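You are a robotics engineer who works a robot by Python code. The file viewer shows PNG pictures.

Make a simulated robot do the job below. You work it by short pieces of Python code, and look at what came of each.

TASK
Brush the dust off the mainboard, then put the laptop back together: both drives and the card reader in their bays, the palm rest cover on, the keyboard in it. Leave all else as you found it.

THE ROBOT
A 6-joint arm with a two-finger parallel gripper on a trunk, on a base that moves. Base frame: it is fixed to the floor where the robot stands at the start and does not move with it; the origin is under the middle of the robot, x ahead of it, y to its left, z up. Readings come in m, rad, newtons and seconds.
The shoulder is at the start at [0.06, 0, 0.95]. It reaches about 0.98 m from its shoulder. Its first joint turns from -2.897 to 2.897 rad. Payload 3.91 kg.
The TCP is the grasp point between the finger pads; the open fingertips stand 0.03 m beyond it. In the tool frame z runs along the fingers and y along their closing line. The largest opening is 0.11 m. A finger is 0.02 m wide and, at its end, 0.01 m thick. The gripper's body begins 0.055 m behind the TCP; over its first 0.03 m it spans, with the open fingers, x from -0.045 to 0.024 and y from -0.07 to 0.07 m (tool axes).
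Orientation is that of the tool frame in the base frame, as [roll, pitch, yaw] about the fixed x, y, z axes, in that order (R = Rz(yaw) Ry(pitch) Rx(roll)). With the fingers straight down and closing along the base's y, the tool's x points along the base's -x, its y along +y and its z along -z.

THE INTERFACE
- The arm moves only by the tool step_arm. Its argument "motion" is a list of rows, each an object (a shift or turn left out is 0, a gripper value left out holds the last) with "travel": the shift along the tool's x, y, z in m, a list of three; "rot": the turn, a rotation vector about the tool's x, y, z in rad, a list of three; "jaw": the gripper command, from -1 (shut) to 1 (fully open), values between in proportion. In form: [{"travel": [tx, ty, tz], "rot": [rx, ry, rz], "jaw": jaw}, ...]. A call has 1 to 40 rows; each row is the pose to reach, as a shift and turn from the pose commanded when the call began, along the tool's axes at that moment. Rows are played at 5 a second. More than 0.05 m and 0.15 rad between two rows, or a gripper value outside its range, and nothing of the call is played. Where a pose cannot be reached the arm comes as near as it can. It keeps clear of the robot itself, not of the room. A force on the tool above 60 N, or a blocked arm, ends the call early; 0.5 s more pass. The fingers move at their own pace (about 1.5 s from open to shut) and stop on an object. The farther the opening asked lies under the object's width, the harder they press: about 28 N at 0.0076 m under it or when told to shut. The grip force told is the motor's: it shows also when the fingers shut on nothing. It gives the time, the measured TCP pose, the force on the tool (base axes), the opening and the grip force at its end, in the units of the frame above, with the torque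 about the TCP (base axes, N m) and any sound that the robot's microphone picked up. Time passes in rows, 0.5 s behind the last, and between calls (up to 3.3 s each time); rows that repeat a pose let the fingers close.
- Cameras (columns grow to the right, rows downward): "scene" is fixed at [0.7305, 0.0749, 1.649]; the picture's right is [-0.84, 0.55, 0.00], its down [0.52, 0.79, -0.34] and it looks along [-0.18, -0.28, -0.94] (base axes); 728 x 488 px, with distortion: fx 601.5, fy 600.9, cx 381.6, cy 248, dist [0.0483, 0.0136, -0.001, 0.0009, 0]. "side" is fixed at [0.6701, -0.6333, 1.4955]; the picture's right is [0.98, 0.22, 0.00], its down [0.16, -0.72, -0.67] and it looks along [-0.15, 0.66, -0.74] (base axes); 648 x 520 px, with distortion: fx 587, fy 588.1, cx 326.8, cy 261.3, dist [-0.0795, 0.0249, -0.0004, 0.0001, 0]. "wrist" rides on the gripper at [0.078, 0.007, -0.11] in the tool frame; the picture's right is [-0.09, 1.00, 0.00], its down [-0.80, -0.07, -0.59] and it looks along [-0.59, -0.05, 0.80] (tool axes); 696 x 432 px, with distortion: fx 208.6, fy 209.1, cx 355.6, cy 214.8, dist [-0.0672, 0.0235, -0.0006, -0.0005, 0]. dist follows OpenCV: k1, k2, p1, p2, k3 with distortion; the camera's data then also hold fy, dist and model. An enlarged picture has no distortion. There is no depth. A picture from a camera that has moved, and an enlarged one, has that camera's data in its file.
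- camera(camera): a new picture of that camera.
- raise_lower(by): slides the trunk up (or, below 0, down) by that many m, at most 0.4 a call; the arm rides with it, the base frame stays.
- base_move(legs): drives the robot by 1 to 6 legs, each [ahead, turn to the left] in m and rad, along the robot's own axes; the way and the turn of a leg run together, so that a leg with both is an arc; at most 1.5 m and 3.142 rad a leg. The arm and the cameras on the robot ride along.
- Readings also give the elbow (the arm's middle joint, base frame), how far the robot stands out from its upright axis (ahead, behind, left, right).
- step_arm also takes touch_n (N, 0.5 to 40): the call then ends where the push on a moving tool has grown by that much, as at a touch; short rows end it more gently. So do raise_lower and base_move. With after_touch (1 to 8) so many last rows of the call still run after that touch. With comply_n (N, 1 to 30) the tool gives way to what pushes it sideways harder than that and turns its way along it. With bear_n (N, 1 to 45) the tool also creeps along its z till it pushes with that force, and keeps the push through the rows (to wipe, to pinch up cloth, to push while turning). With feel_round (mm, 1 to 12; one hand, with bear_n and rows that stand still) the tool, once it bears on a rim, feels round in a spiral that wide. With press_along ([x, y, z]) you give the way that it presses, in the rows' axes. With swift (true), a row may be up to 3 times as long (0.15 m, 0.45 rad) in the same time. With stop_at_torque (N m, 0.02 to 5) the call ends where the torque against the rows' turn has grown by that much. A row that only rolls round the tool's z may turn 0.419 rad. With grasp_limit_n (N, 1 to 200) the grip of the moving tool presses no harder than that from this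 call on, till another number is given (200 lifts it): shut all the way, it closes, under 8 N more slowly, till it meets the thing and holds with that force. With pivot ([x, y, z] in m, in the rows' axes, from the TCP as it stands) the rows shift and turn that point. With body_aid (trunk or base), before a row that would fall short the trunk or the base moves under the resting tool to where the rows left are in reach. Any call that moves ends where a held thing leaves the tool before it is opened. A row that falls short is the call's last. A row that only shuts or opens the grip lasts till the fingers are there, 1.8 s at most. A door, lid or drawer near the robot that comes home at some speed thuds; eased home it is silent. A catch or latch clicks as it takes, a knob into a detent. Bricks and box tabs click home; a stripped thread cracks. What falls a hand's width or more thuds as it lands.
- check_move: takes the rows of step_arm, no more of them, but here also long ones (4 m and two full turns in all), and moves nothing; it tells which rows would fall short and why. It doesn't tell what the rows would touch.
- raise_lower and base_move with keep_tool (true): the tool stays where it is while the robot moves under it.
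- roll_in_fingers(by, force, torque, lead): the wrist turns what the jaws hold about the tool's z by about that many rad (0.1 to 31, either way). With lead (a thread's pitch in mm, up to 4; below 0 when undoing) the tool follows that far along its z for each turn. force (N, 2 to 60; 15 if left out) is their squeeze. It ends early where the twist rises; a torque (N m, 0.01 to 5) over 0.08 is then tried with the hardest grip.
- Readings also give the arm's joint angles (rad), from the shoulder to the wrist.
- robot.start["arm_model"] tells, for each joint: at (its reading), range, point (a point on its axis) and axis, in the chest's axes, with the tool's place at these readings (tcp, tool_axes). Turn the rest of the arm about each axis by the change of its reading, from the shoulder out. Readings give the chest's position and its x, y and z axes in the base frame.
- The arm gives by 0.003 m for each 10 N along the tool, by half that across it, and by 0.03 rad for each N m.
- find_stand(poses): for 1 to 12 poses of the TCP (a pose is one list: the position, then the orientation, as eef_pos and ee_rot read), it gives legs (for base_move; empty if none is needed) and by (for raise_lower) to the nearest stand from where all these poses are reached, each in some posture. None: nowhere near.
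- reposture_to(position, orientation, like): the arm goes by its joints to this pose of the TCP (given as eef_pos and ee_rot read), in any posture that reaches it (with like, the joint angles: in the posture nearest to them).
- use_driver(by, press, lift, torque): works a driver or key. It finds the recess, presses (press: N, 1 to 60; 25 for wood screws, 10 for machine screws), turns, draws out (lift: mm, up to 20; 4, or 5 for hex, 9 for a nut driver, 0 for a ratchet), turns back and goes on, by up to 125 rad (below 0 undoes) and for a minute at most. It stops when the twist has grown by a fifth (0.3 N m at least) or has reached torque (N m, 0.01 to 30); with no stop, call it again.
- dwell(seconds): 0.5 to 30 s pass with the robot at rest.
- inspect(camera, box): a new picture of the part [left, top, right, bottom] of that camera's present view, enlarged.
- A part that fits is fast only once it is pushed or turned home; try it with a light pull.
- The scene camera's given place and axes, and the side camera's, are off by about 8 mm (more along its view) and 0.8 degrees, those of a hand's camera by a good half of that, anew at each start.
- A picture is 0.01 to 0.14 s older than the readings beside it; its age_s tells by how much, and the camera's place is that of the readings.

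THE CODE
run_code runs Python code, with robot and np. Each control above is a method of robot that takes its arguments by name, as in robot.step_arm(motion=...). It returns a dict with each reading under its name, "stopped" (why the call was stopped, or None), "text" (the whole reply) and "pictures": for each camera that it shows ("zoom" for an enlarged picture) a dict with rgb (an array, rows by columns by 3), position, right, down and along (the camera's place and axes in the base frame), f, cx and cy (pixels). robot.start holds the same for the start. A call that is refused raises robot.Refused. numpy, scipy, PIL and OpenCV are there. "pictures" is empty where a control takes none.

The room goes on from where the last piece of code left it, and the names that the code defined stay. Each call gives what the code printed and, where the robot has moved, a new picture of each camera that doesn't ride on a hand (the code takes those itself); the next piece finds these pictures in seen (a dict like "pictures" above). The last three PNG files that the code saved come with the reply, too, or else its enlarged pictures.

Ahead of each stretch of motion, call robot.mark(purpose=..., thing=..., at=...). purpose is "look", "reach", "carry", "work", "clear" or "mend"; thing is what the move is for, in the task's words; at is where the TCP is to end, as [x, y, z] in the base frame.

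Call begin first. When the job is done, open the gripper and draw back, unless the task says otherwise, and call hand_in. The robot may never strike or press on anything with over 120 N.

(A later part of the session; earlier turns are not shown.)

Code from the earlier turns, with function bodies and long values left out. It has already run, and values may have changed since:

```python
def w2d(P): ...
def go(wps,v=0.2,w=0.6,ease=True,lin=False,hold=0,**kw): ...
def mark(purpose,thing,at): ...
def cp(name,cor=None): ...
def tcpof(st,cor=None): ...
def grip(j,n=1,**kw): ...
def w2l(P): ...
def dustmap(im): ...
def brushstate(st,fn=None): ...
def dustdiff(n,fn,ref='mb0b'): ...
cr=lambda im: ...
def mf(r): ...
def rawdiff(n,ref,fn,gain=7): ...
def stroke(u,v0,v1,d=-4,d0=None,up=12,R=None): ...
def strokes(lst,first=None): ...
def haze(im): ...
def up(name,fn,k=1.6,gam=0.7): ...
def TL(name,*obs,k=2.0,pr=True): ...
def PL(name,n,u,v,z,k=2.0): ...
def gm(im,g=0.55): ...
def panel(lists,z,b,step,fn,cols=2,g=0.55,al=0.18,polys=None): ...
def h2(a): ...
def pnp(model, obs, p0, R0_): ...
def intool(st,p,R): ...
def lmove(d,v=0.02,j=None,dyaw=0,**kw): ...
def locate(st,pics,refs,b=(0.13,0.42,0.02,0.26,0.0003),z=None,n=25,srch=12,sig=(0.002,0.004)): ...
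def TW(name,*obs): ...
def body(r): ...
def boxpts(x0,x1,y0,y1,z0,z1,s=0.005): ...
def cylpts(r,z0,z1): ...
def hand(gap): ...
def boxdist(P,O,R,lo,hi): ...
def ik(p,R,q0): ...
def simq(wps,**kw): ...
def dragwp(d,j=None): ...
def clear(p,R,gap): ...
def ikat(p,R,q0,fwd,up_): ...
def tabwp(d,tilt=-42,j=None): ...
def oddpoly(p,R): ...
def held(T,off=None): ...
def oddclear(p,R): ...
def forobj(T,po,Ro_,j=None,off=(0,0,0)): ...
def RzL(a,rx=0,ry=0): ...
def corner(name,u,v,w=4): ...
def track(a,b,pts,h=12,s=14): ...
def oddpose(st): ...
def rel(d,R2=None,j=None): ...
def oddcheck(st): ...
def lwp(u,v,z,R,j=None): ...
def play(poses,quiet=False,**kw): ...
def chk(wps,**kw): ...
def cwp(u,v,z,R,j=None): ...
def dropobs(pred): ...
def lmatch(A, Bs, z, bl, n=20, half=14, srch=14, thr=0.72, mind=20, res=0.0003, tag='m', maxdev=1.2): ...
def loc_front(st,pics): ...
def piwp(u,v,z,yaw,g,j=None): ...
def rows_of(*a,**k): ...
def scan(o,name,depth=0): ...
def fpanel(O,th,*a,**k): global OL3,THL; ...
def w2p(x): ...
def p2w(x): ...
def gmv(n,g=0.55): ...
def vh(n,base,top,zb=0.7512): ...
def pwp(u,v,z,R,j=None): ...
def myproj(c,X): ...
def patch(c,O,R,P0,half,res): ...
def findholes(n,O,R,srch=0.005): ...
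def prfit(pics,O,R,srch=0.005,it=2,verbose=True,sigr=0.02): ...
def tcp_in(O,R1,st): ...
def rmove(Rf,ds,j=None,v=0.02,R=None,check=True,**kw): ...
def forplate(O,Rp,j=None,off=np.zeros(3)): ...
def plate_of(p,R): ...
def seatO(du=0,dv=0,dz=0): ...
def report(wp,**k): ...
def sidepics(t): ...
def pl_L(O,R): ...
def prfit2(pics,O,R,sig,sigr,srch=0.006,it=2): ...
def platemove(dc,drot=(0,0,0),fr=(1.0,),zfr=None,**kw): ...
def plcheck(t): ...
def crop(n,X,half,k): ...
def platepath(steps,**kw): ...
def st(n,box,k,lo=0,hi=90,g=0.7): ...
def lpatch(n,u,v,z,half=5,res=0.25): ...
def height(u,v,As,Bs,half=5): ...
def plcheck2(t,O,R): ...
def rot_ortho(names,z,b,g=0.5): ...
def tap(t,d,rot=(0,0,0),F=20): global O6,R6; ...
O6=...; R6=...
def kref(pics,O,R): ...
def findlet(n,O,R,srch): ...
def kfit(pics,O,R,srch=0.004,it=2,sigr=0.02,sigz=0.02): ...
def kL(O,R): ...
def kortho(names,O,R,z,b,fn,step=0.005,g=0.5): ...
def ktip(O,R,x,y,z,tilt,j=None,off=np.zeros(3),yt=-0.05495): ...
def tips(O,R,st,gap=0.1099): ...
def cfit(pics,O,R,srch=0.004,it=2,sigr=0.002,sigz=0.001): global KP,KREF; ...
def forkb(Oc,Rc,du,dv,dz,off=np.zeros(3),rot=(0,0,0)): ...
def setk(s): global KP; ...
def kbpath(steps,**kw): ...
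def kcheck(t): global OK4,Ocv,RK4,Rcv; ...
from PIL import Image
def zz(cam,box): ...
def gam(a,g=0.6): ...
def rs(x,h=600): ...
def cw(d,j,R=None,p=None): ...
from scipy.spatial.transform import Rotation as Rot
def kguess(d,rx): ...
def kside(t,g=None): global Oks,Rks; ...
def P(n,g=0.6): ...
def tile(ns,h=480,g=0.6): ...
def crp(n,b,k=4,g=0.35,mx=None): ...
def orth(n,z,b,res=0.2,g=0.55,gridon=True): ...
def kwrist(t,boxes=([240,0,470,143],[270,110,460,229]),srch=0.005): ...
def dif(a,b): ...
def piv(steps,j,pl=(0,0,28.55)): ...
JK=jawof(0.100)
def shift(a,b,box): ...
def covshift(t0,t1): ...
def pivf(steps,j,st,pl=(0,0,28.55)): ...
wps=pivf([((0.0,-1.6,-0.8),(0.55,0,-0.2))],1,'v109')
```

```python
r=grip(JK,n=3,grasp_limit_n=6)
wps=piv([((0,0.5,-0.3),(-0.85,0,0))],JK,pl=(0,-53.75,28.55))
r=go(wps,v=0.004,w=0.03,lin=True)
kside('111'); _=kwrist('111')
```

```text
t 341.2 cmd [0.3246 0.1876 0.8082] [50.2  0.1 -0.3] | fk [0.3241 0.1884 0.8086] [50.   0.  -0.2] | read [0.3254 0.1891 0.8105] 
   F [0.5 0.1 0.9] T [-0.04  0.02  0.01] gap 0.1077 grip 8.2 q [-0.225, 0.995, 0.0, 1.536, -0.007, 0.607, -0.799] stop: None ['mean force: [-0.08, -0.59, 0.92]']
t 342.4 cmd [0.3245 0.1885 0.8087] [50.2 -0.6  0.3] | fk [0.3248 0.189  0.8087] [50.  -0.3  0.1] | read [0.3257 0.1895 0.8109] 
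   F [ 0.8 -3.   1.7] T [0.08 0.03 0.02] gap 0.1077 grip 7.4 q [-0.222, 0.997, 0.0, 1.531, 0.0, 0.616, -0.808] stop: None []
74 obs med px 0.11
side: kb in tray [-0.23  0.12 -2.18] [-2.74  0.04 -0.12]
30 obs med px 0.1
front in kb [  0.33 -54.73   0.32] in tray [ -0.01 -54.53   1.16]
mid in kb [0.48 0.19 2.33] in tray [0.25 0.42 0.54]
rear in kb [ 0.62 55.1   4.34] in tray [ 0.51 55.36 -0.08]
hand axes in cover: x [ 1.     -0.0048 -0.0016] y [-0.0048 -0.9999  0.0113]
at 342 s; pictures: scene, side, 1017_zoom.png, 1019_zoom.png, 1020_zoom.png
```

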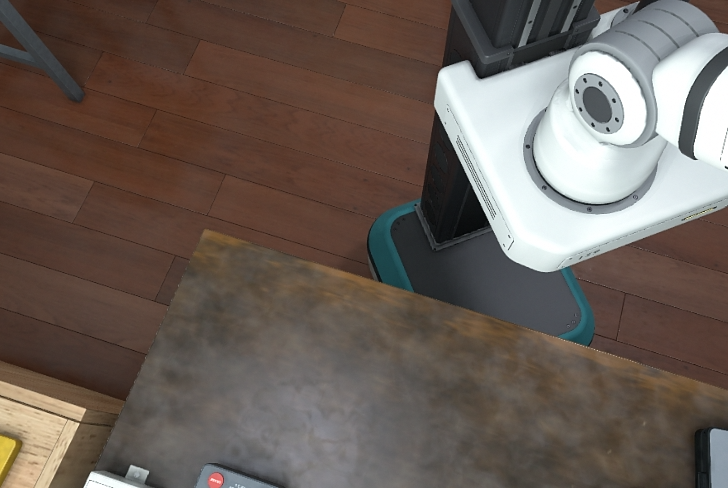

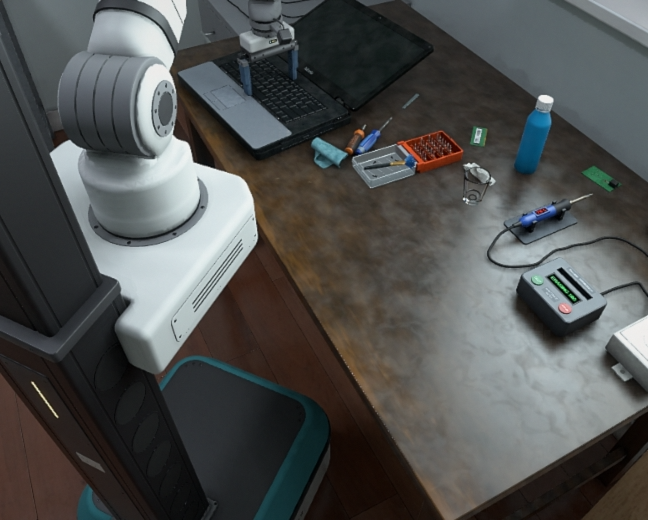

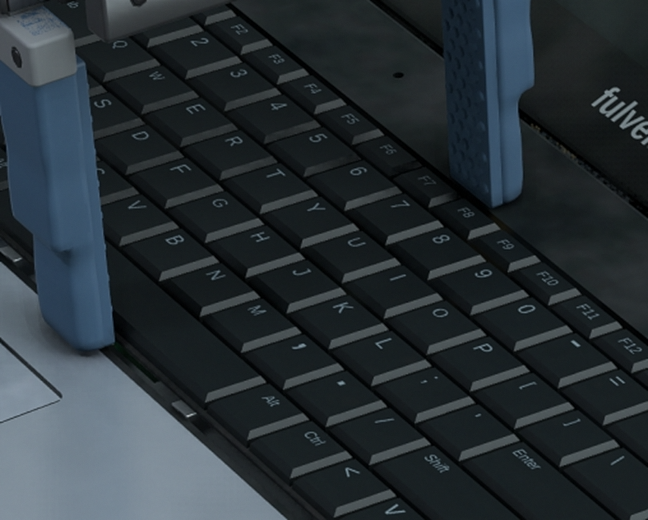

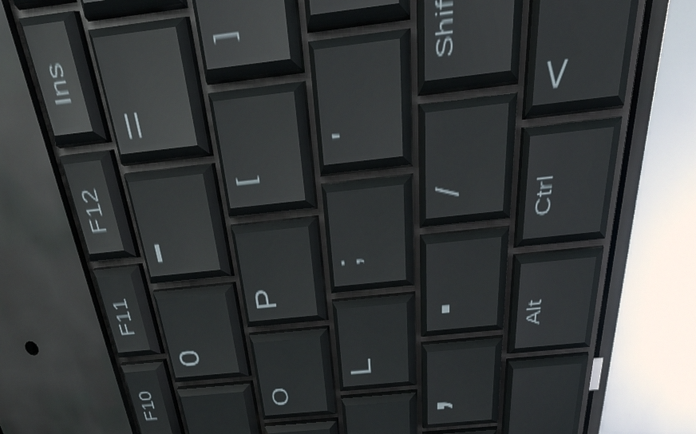

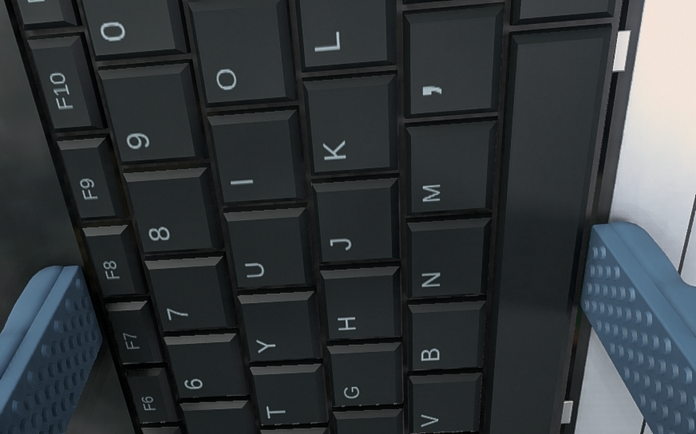

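```python
wps=piv([((0,-7.0,0),(0,0,0))],JK)
mark('mend','keyboard',wps[-1][0])
r=go(wps,v=0.006,w=0.05,lin=True,bear_n=1.0)
kside('112',kguess([-0.2,-5,-2.1],-2.8)); _=kwrist('112')
sidepics('112'); covshift('104','112')
```

```text
t 344.5 cmd [0.3254 0.183  0.8081] [49.9 -0.2 -0. ] | fk [0.3254 0.183  0.8081] [49.9 -0.2 -0. ] | read [0.3251 0.1823 0.8093] 
   F [0.9 1.2 2. ] T [ 0.21  0.03 -0.01] gap 0.1077 grip 8.4 q [-0.23, 0.99, 0.0, 1.55, -0.003, 0.602, -0.796] stop: None []
79 obs med px 0.11
side: kb in tray [-0.89 -6.01 -2.52] [-2.52  0.17 -0.15]
30 obs med px 0.1
front in kb [  0.33 -54.73   0.35] in tray [ -0.7  -60.68   0.64]
mid in kb [0.44 0.18 2.32] in tray [-0.45 -5.73  0.19]
rear in kb [ 0.55 55.1   4.29] in tray [-0.19 49.22 -0.25]
hand axes in cover: x [ 1.     -0.0046 -0.0016] y [-0.0046 -1.      0.0081]
rr hole x | rr hole2 [7.99 1.82] | rr base [-0.12  0.07] | fr corner [19.48 -7.  ] | fr base [ 0.04 -0.03] | fl pad x | fl hole x | fl corner [-25.12   3.15] |
at 344 s; pictures: scene, side, 1032_zoom.png, 1033_zoom.png, 1034_zoom.png
```

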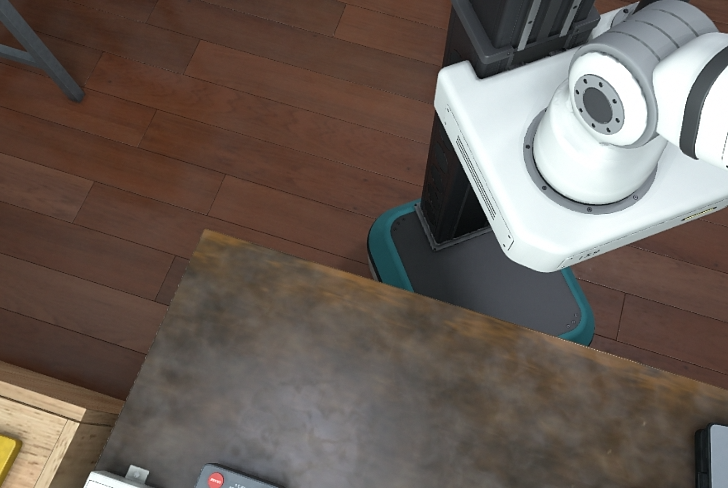

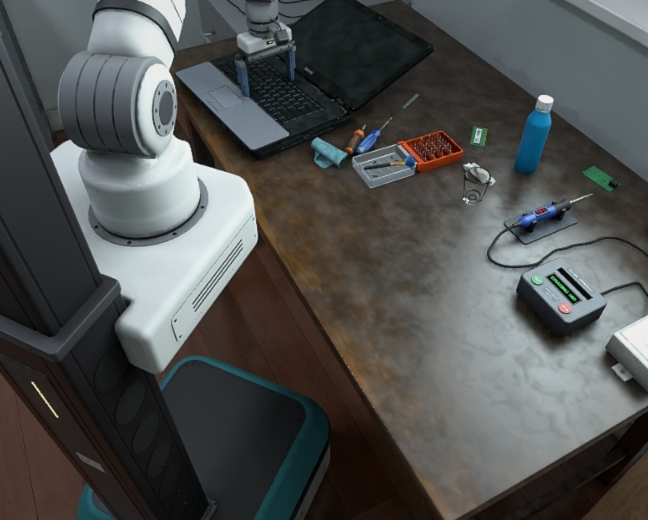

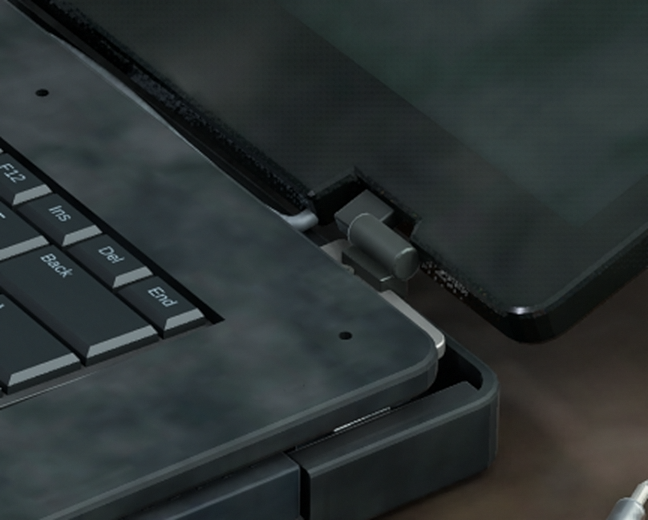

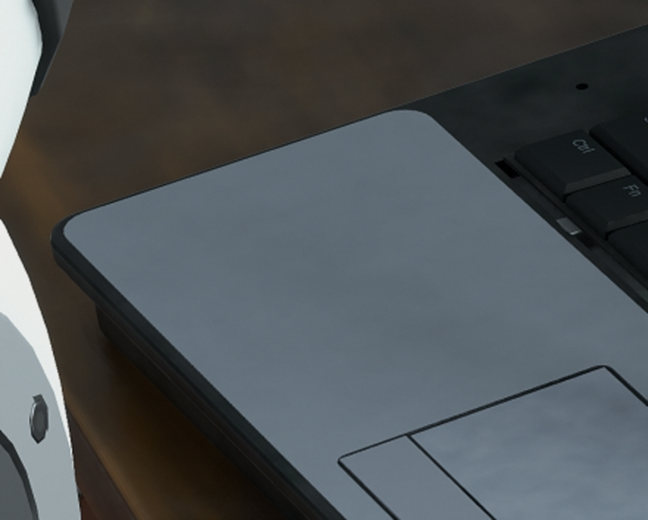

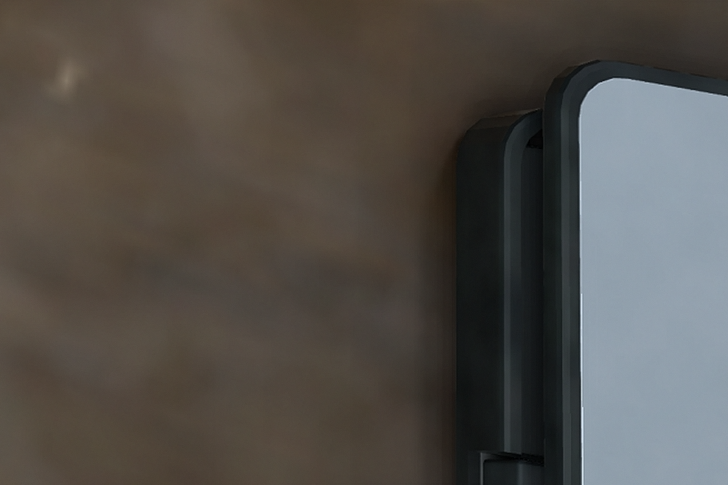

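```python
wps=piv([((0,0.3,2.0),(0,0,0)),((0,0.5,6.8),(0,0,0)),((0,3.8,5.2),(1.6,0,0))],JK)
mark('mend','keyboard',wps[-1][0])
r=go(wps,v=0.006,w=0.05,lin=True)
print(r['stopped'])
if r['stopped'] is None: kside('113',kguess([-0.9,-2.5,2.7],-1.0))
else: kside('113',kguess([-0.9,-4,-2.4],-2.3))
_=kwrist('113')
sidepics('113')
```

```text
t 346.1 cmd [0.3244 0.1837 0.8134] [50.  -0.4  0.1] | fk [0.3244 0.1837 0.8134] [50.  -0.4  0.1] | read [0.3258 0.1841 0.8137] 
   F [0.7 0.4 1.5] T [-0.04 -0.02  0.  ] gap 0.1021 grip 0.3 q [-0.229, 0.983, 0.0, 1.546, 0.002, 0.616, -0.803] stop: stopped in row 7: the held thing left the tool; the commanded pose is now the measured one ['stopped in row 7: the held thing left the tool; the commanded pose is now the measured one']
stopped in row 7: the held thing left the tool; the commanded pose is now the measured one
80 obs med px 0.12
side: kb in tray [-0.45 -2.85 -2.37] [-2.27  0.01 -0.29]
31 obs med px 0.11
front in kb [  0.08 -57.56   4.84] in tray [ -0.66 -60.17   5.14]
mid in kb [ 0.07 -2.63  6.24] in tray [-0.4  -5.23  4.37]
rear in kb [ 0.05 52.31  7.64] in tray [-0.14 49.72  3.6 ]
hand axes in cover: x [ 1.     -0.0047 -0.0002] y [-0.0047 -0.9999  0.0141]
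at 346 s; pictures: scene, side, 1046_zoom.png, 1047_zoom.png, 1048_zoom.png
```

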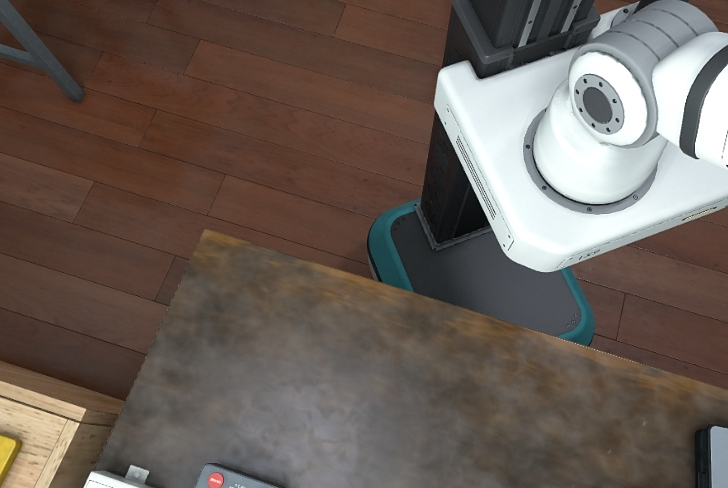

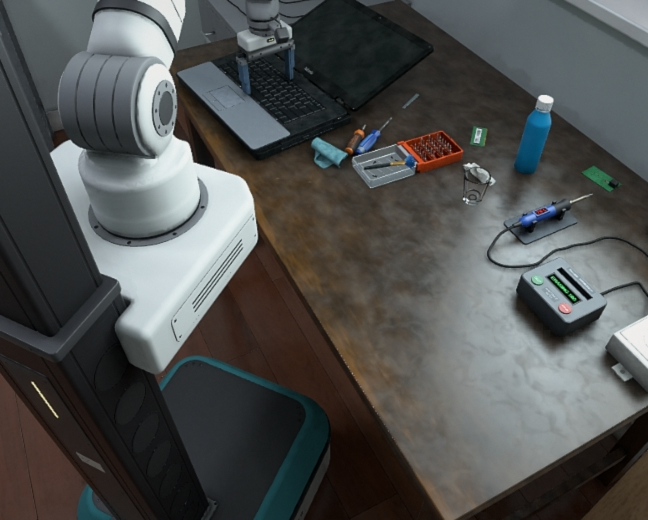

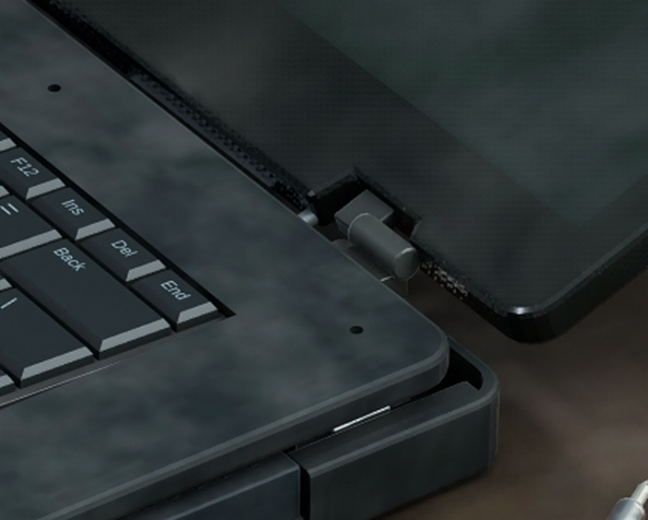

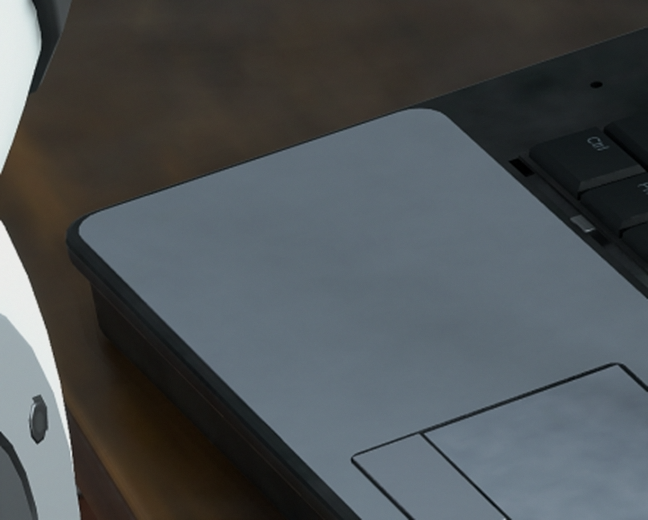

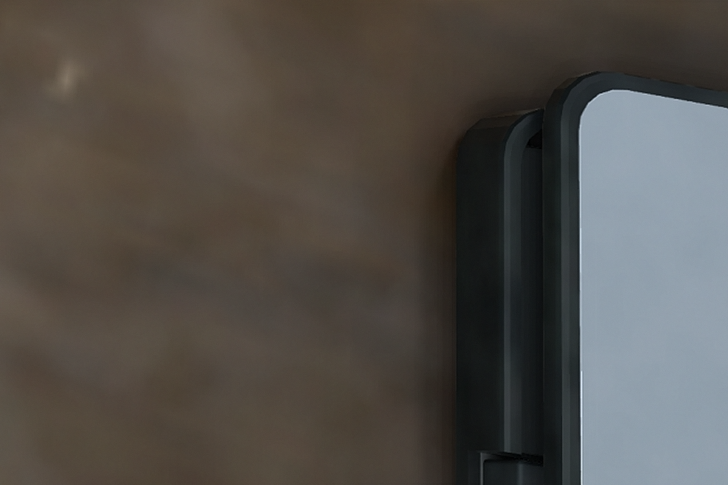

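```python
wps=pivf([((1,0.3,3.0),(0.3,0,0)),((25,1.2,5),(0.6,0,0)),((120,1.4,5),(0.6,0,0)),((143,1.4,2.8),(0.6,0,0))],1,'v113')
mark('mend','keyboard',wps[-1][0])
print(chk(wps))
r=go(wps,v=0.08,hold=1)
kside('114')
p=robot.camera(camera='wrist')['pictures']['wrist']
Image.fromarray(gam(p['rgb'])).resize((1392,864),Image.LANCZOS).save('w.png')
_=kwrist('114',boxes=([270,130,460,249],[290,160,440,254]))
```

```text
every row is in reach
True
t 348.9 cmd [0.466  0.204  0.8164] [50.   0.1 -0.3] | fk [0.4673 0.2033 0.8151] [50.  -0.  -0.1] | read [0.4685 0.2038 0.8155] 
   F [-0.3  0.1 -0.9] T [-0.03 -0.02  0.01] gap 0.1098 grip 0.1 q [-0.024, 0.85, 0.0, 1.883, -0.007, 0.405, -1.0] stop: None []
68 obs med px 0.13
side: kb in tray [-0.27 -2.94 -2.25] [-2.3   0.06 -0.29]
19 obs med px 0.07
front in kb [143.6  -56.19   6.56] in tray [143.05 -59.56   6.83]
mid in kb [143.64  -1.28   8.53] in tray [143.36  -4.62   6.6 ]
rear in kb [143.67  53.64  10.5 ] in tray [143.68  50.33   6.36]
hand axes in cover: x [ 1.     -0.0058 -0.0014] y [-0.0058 -1.      0.0043]
at 349 s; pictures: scene, side, w.png
```

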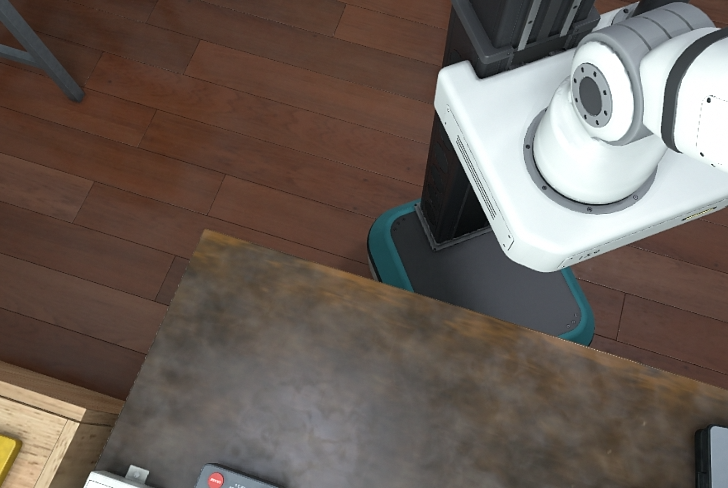

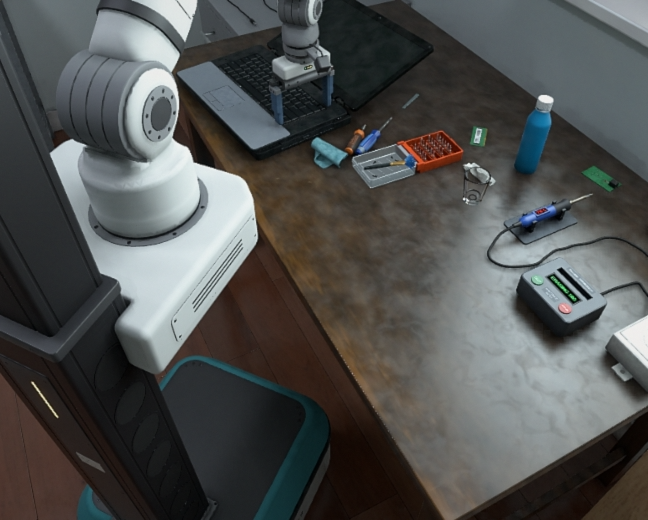

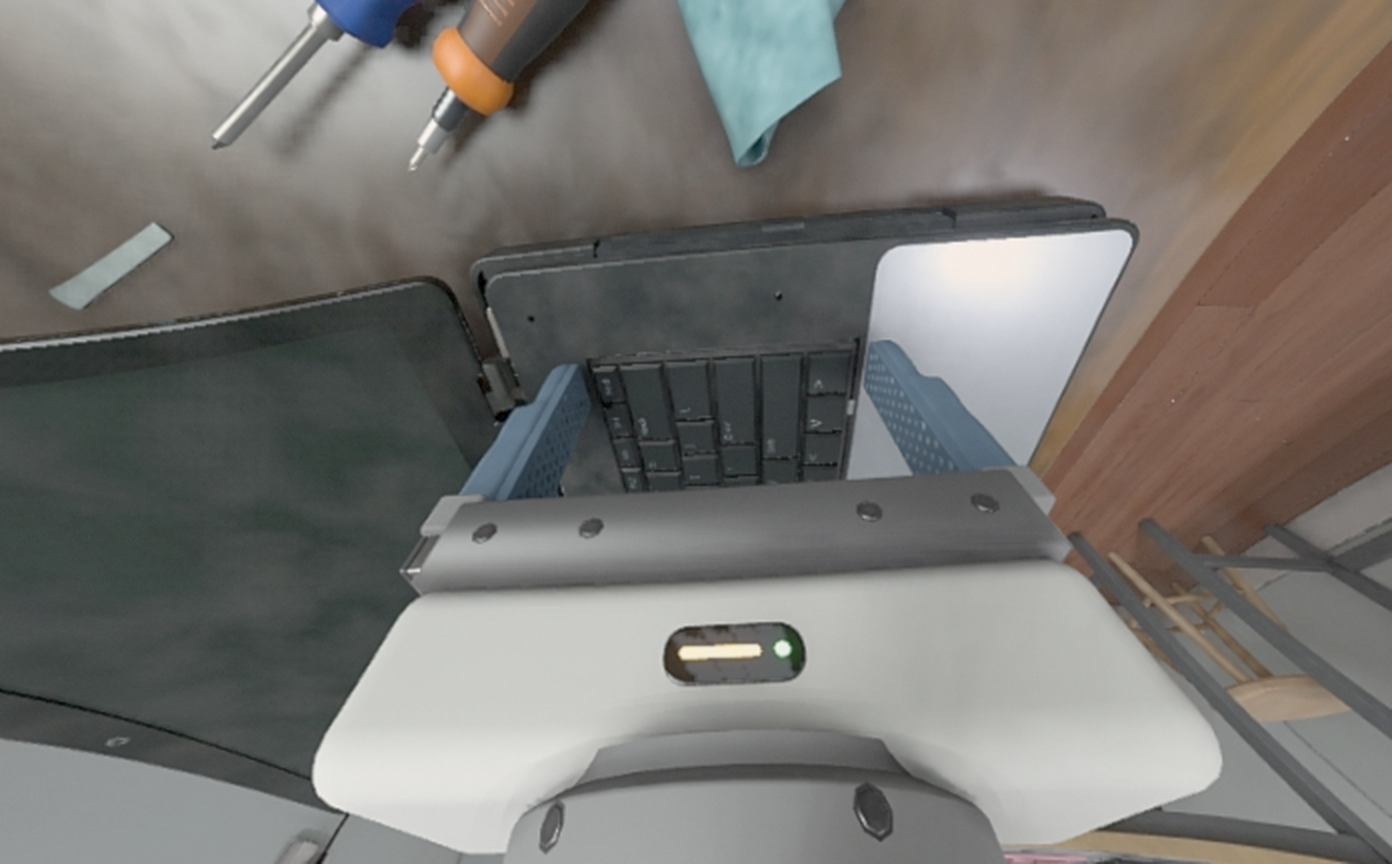

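```python
wps=pivf([((0,1.2,-1.5),(0,0,0)),((0,1.1,-7.2),(0,0,0))],1,'v114')
r=go(wps,v=0.006,w=0.05,lin=True,touch_n=2.5)
BR=([270,130,460,249],[290,160,440,254])
_=kwrist('115',boxes=BR)
```

```text
t 351.2 cmd [0.4672 0.2043 0.8082] [50.1 -0.  -0.1] | fk [0.4672 0.2043 0.8082] [50.1 -0.  -0.1] | read [0.4687 0.2032 0.8091] 
   F [ 0.7 -0.1  1.4] T [-0.04  0.    0.  ] gap 0.1097 grip 0.0 q [-0.023, 0.866, 0.0, 1.876, -0.007, 0.396, -1.002] stop: stopped in row 9: the force on the tool changed by as much as was asked; the commanded pose now lies on the row's line, as far along as the tool got ["stopped in row 9: the force on the tool changed by as much as was asked; the commanded pose now lies on the row's line, as far along as the tool got"]
17 obs med px 0.07
front in kb [144.15 -55.26   0.2 ] in tray [143.6  -58.89   0.44]
mid in kb [144.13  -0.35   2.19] in tray [143.86  -3.94   0.23]
rear in kb [144.12  54.56   4.19] in tray [144.12  51.     0.02]
hand axes in cover: x [ 1.     -0.0048 -0.001 ] y [-0.0048 -1.      0.0039]
at 351 s; pictures: scene, side, 1062_zoom.png, 1063_zoom.png
```

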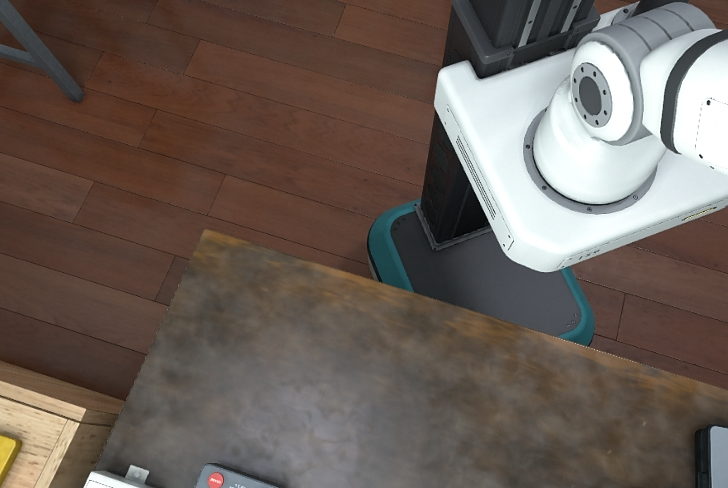

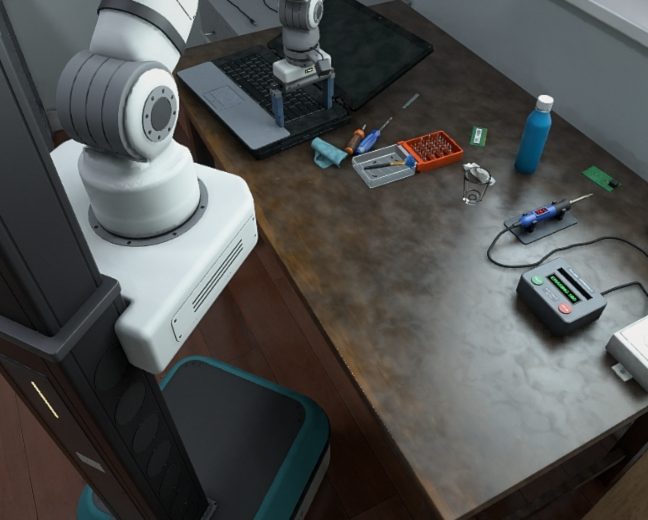

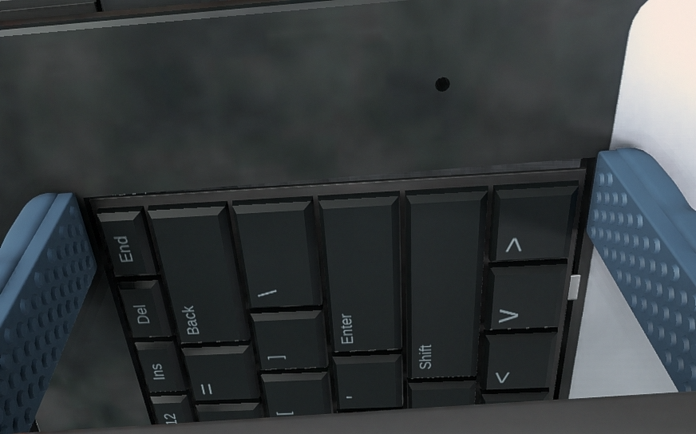

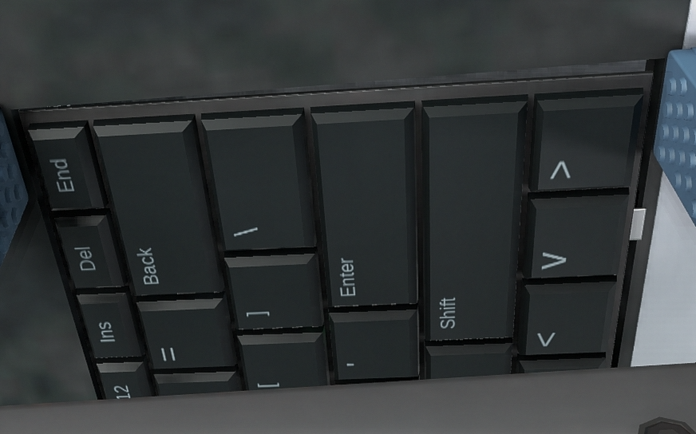

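```python
r=grip(JK,n=3,grasp_limit_n=6)
if r['finger_gap']>0.1065:
    wps=piv([((0,-0.3,3),(0,-1.2,0)),((0.5,-0.3,8.5),(0,-2.6,0)),((10,-0.3,7),(0,-2.4,0))],JK)
    mark('mend','keyboard',wps[-1][0])
    r=go(wps,v=0.012,w=0.1,lin=True)
    print(r['stopped'])
def kguess2(d,rot): return O6+R6@((np.array([192.3,158.55,8.75])+d)/1000), R6@Rot.from_rotvec(np.radians(rot)).as_matrix()
if r['stopped'] is None: kside('116',kguess2([9.7,-3.1,1.2],[-2.3,-1.4,-0.3]))
else: kside('116')
_=kwrist('116',boxes=BR)
d3=zz('side',[262,80,352,152]); Image.fromarray(gam(d3['rgb'])).save('b.png')
```

```text
t 352.4 cmd [0.4672 0.2043 0.8082] [50.1 -0.  -0.1] | fk [0.4674 0.204  0.8083] [50.1 -0.1 -0.1] | read [0.4686 0.2033 0.8091] 
   F [-0.5 -1.   1.5] T [ 0.03  0.04 -0.01] gap 0.1078 grip 8.1 q [-0.023, 0.866, 0.0, 1.876, -0.007, 0.398, -1.002] stop: None ['mean force: [-0.06, -0.12, 0.74]']
t 354.9 cmd [0.4759 0.2051 0.8151] [50.1 -1.6 -1.9] | fk [0.4754 0.2052 0.8165] [50.1 -1.6 -1.8] | read [0.4779 0.2052 0.8174] 
   F [-0.3  0.7 -0.9] T [ 0.02 -0.04 -0.01] gap 0.1078 grip 7.9 q [-0.023, 0.848, 0.0, 1.881, -0.087, 0.433, -0.929] stop: None []
None
66 obs med px 0.16
side: kb in tray [ 9.14 -3.78  1.26] [-1.91 -1.59 -0.25]
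17 obs med px 0.07
front in kb [144.34 -54.89   0.38] in tray [153.14 -59.2    7.89]
mid in kb [144.36   0.04   1.86] in tray [153.39  -4.25   7.54]
rear in kb [144.37  54.97   3.33] in tray [153.63  50.7    7.18]
hand axes in cover: x [ 0.9992 -0.0042  0.0389] y [-0.0044 -1.      0.0065]
at 355 s; pictures: scene, side, b.png
```

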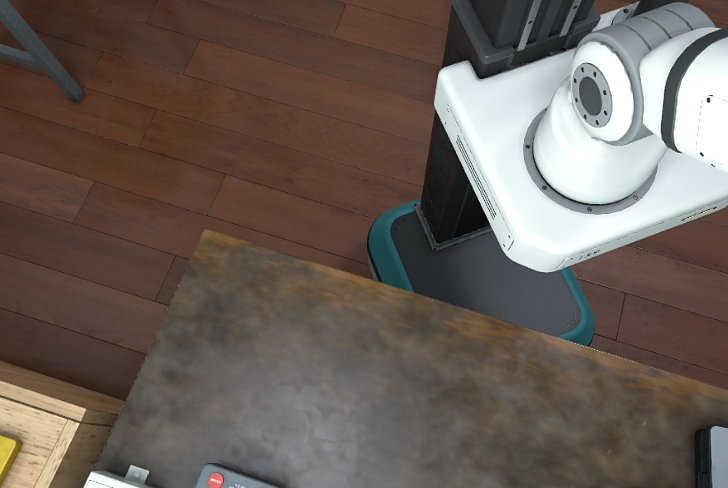

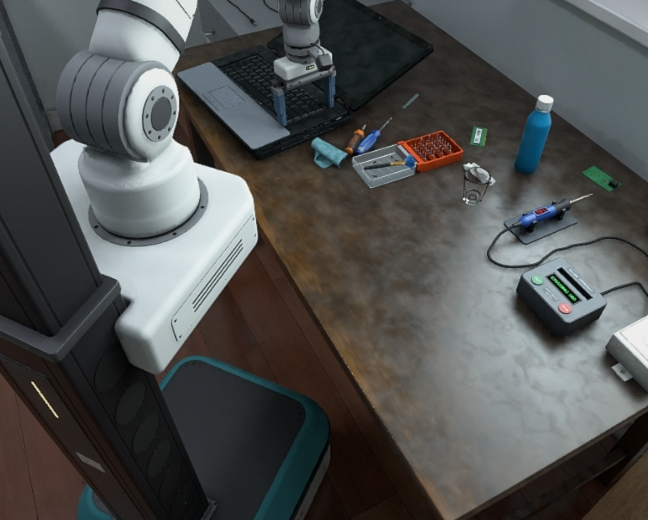

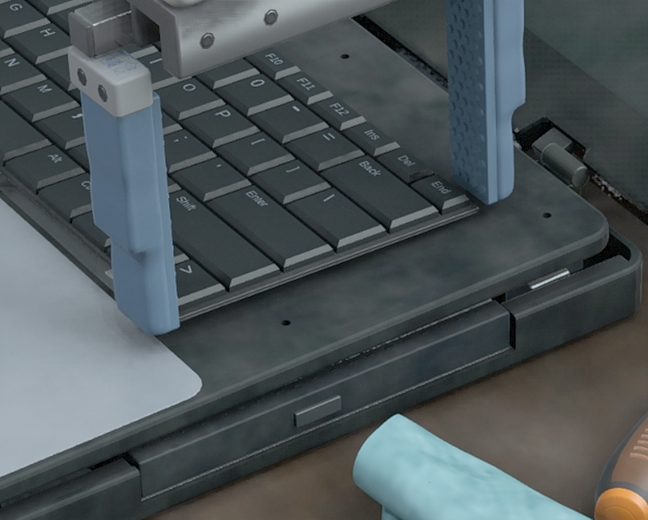

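```python
wps=pivf([((0.3,0,-3.5),(0,1.1,0)),((0.5,0,-7.0),(0.1,2.2,0))],JK,'v116')
r=go(wps,v=0.007,w=0.06,lin=True,touch_n=10)
kside('117',kguess2([9.5,-3.8,-0.3],[-0.2,0,-0.25]))
_=kwrist('117',boxes=BR)
d3=zz('side',[262,80,352,152]); Image.fromarray(gam(d3['rgb'])).save('b.png')
```

```text
t 356.5 cmd [0.477  0.2055 0.8095] [50.1 -0.1 -0.2] | fk [0.4774 0.2055 0.8115] [50.1 -0.2 -0.2] | read [0.4783 0.2043 0.8124] 
   F [0.4 0.3 0.5] T [ 0.   -0.01 -0.07] gap 0.1078 grip 8.3 q [-0.007, 0.853, 0.0, 1.895, -0.014, 0.393, -1.012] stop: None []
62 obs med px 0.15
side: kb in tray [ 9.35 -3.92 -0.34] [-1.76 -0.23 -0.2 ]
17 obs med px 0.08
front in kb [144.34 -54.9    0.4 ] in tray [153.49 -59.27   2.73]
mid in kb [144.35   0.04   1.72] in tray [153.69  -4.32   2.37]
rear in kb [144.36  54.97   3.04] in tray [153.88  50.63   2.  ]
hand axes in cover: x [ 1.     -0.0036  0.0013] y [-0.0036 -1.      0.0066]
at 357 s; pictures: scene, side, b.png
```

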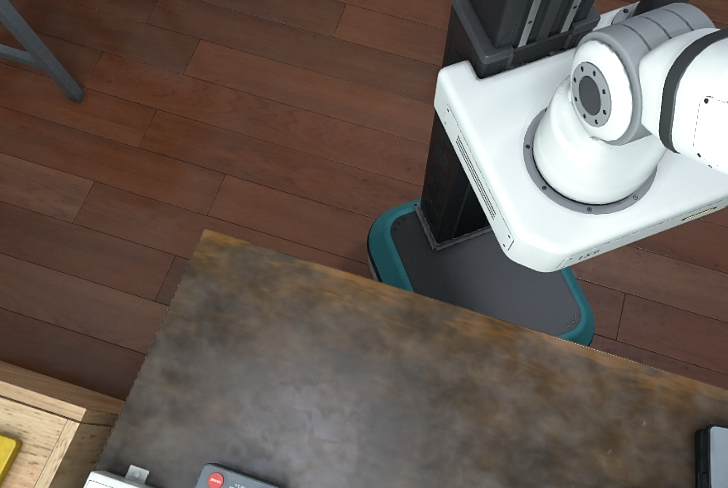

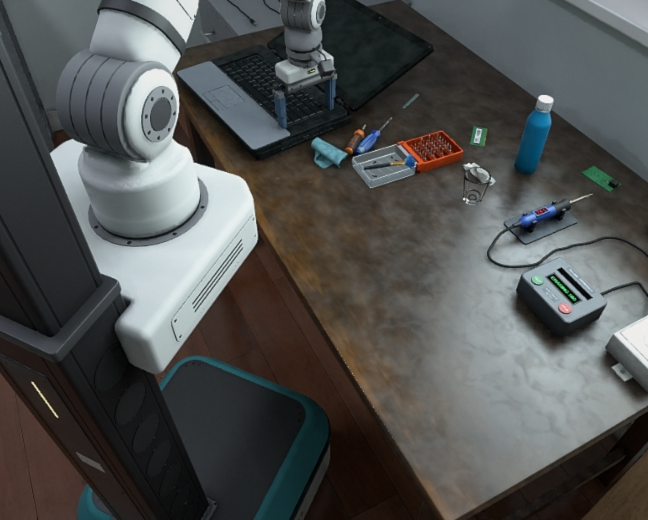

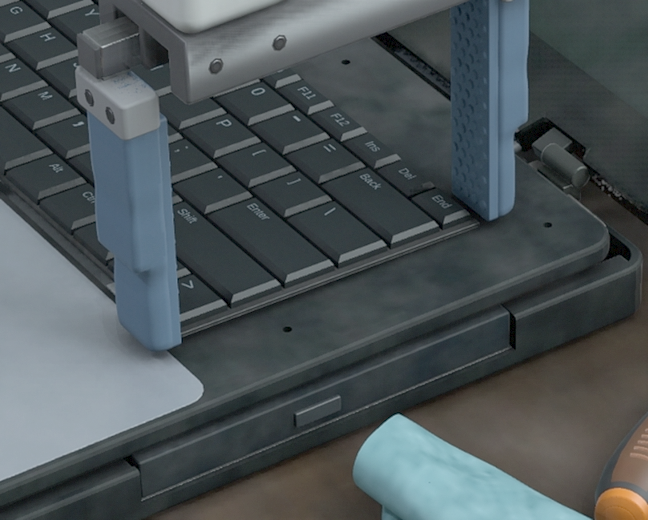

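```python
sidepics('117')
Image.fromarray(np.vstack([np.hstack([P('si_117_fl'),P('si_117_rr')]),np.hstack([P('si_117_fr'),P('si_117_a')])])).save('c.png')
Image.fromarray(np.vstack([np.hstack([P('si_113_fl'),P('si_113_rr')]),np.hstack([P('si_113_fr'),P('si_113_a')])])).save('b.png')
def cov(t,O=None,R=None,srch=0.007):
    pics=['si_%s_%s'%(t,s) for s in ('a','b','fr','rr','fl')]+['sc_'+t]
    out=cfit(pics,O6 if O is None else O,R6 if R is None else R,srch,sigr=0.03,sigz=0.01)
    O_,R_=out[0],out[1]
    c0=np.array([192.3,126,8.75])/1000
    print(t,'cover centre shift',np.round(R6.T@((O_+R_@c0)-(O6+R6@c0))*1000,2),'rot',np.round(np.degrees(Rot.from_matrix(R6.T@R_).as_rotvec()),2))
    return O_,R_
for t in ('81','104','113','117'):
    try: cov(t)
    except Exception as e: print(t,repr(e))
```

```text
16 obs med px 0.26
81 cover centre shift [-1.24  0.75 -0.86] rot [-0.09  0.04  0.06]
15 obs med px 0.29
104 cover centre shift [-1.53  0.9  -0.99] rot [-0.11  0.04  0.09]
14 obs med px 0.33
113 cover centre shift [-1.91 -2.53 -0.97] rot [-0.11  0.04 -0.26]
14 obs med px 0.26
117 cover centre shift [-1.65 -2.43 -0.73] rot [-0.47  0.36 -0.22]
at 357 s; pictures: c.png, b.png
```

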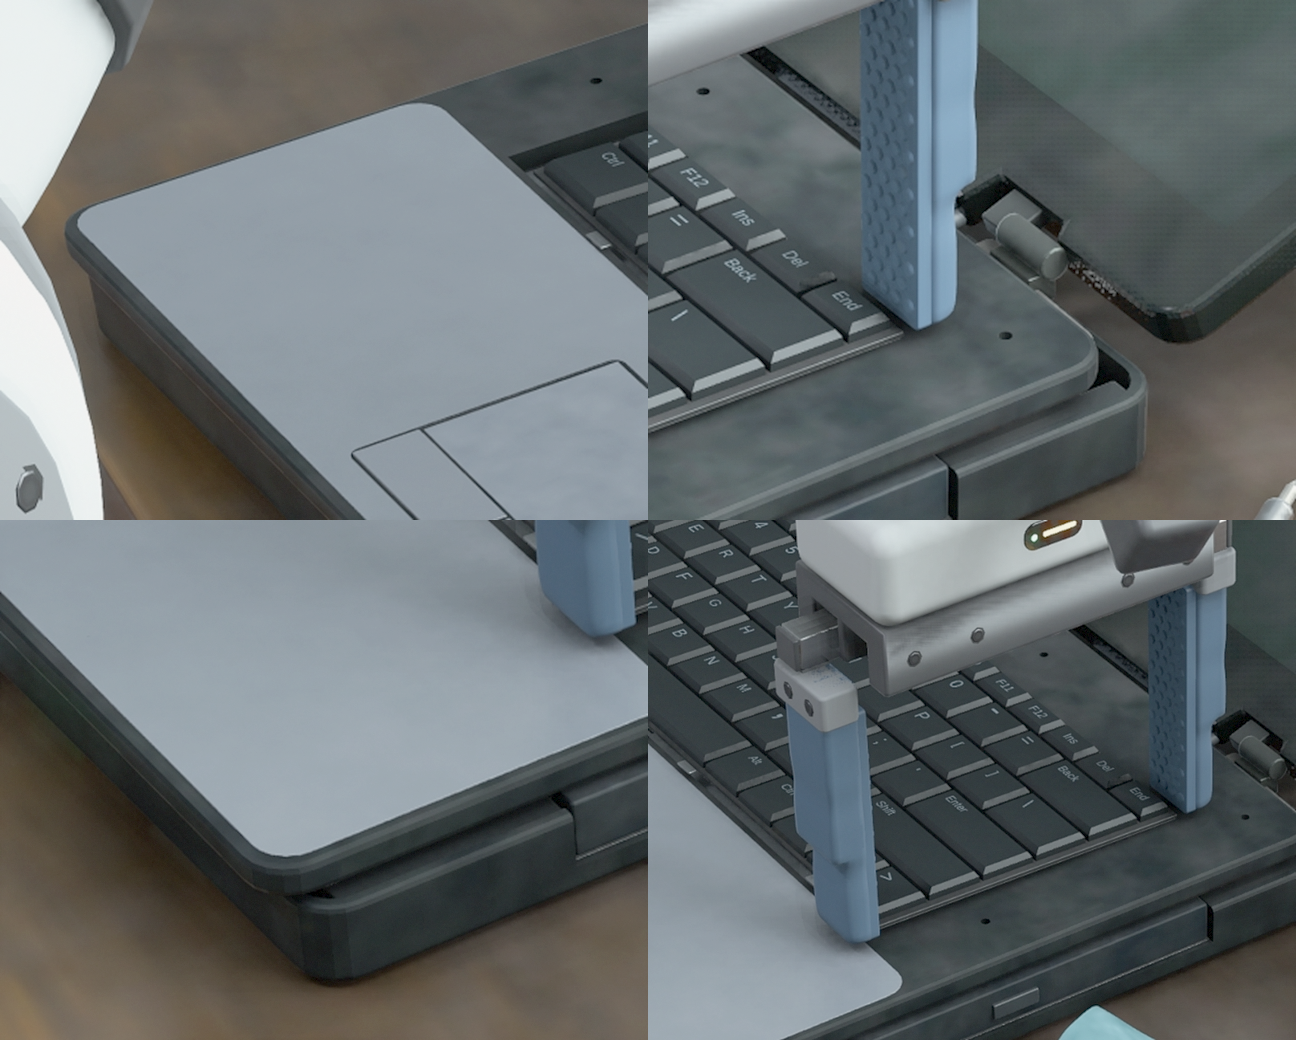

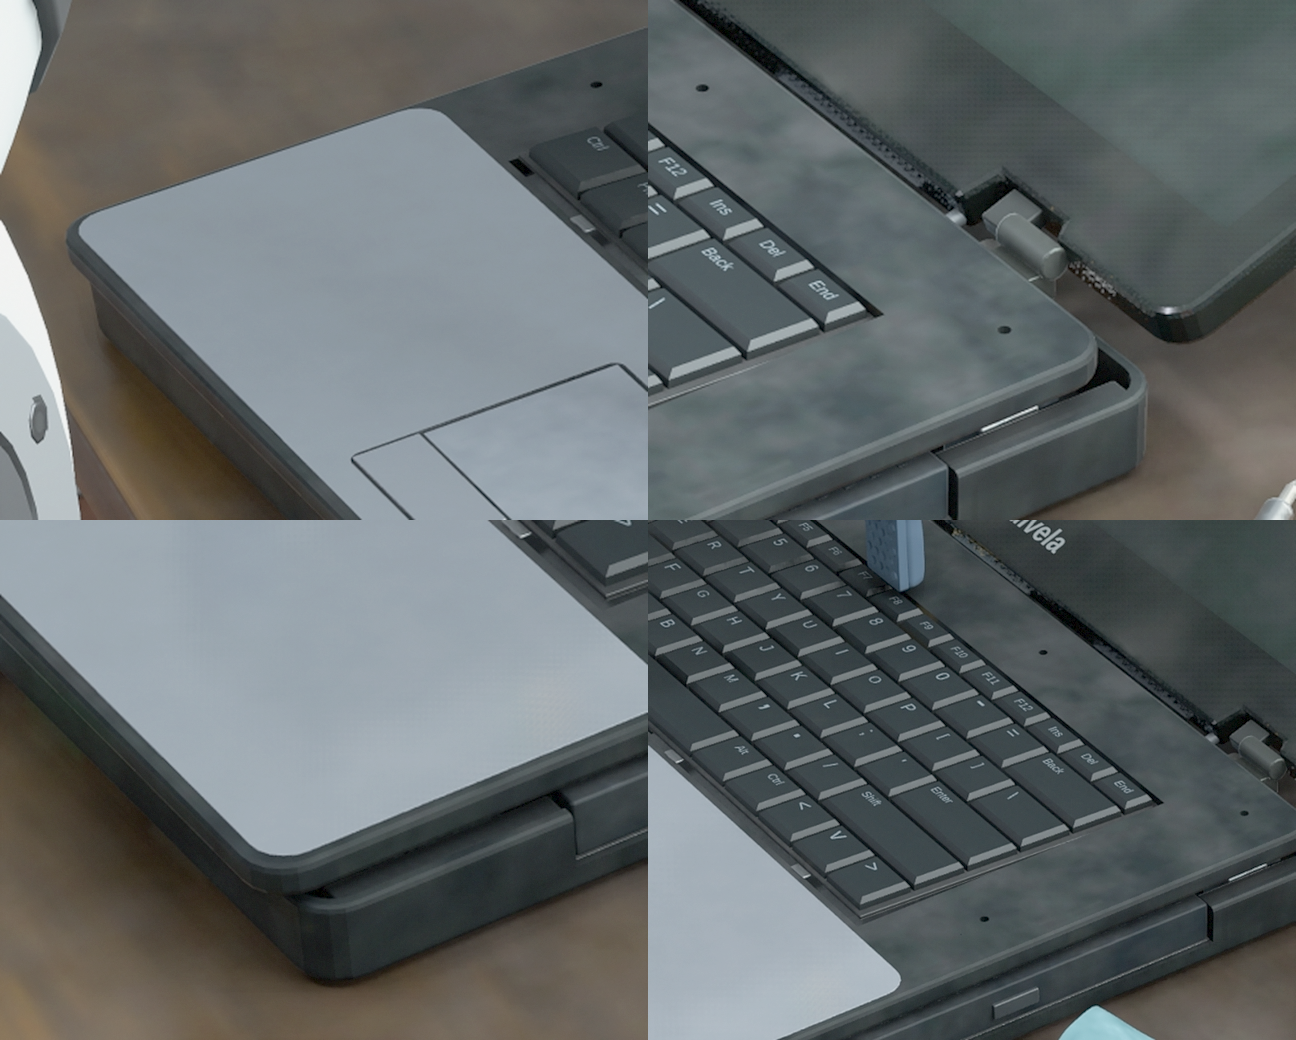

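```python
def campos(n): 
    c=cp(n); 
    for k in ('position','pos','p'):
        if isinstance(c,dict) and k in c: return np.round(w2l(np.array(c[k]))*1000)
    return type(c),(list(c.keys()) if isinstance(c,dict) else len(c))
for n in ['si_rr','sc_base','v4_mb','v4_t11','v12_t11','v14_lap','v16_mb','v17_mb','v18_mb','v19_mb','v21_base','v22_mb','v22_mb2','v23_lap','v28_l','v31_l','v32_mb','v32_l','v33_mb','v33_l','v45_b','v47_b','v53_a','v54_a','v55_a','v56_a','v57_a','v59_a']:
    print(n,campos(n),end=' | ')
b=(-10,400,-15,270)
Image.fromarray(np.vstack([orth('v22_mb',768,b,0.35),orth('si_base',768,b,0.35)])).save('a.png')
Image.fromarray(np.vstack([orth('v33_mb',768,b,0.35),orth('v55',768,b,0.35)])).save('b.png')
```

```text
si_rr [1239. -435. 1496.] | sc_base [ 803.  119. 1631.] | v4_mb [ 171.  139. 1035.] | v4_t11 [ 171.  139. 1035.] | v12_t11 [ 215.  192. 1037.] | v14_lap [-91.  -6. 940.] | v16_mb [-24.  49. 932.] | v17_mb [-24.  49. 920.] | v18_mb [-24.  50. 919.] | v19_mb [-24.  50. 918.] | v21_base [-20.  50. 961.] | v22_mb [ 195.  245. 1122.] | v22_mb2 [ 195.  245. 1122.] | v23_lap [478. 419. 923.] | v28_l [274. 484. 926.] | v31_l [ 491.  443. 1006.] | v32_mb [230. 106. 954.] | v32_l [230. 106. 954.] | v33_mb [230. 107. 934.] | v33_l [230. 107. 934.] | v45_b [335. -26. 900.] | v47_b [282.  32. 927.] | v53_a [-18.  49. 920.] | v54_a [-19.  48. 914.] | v55_a [-18.  48. 914.] | v56_a [228. 124. 922.] | v57_a [226. 122. 916.] | v59_a [309.  83. 909.] |
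at 357 s; pictures: a.png, b.png
```

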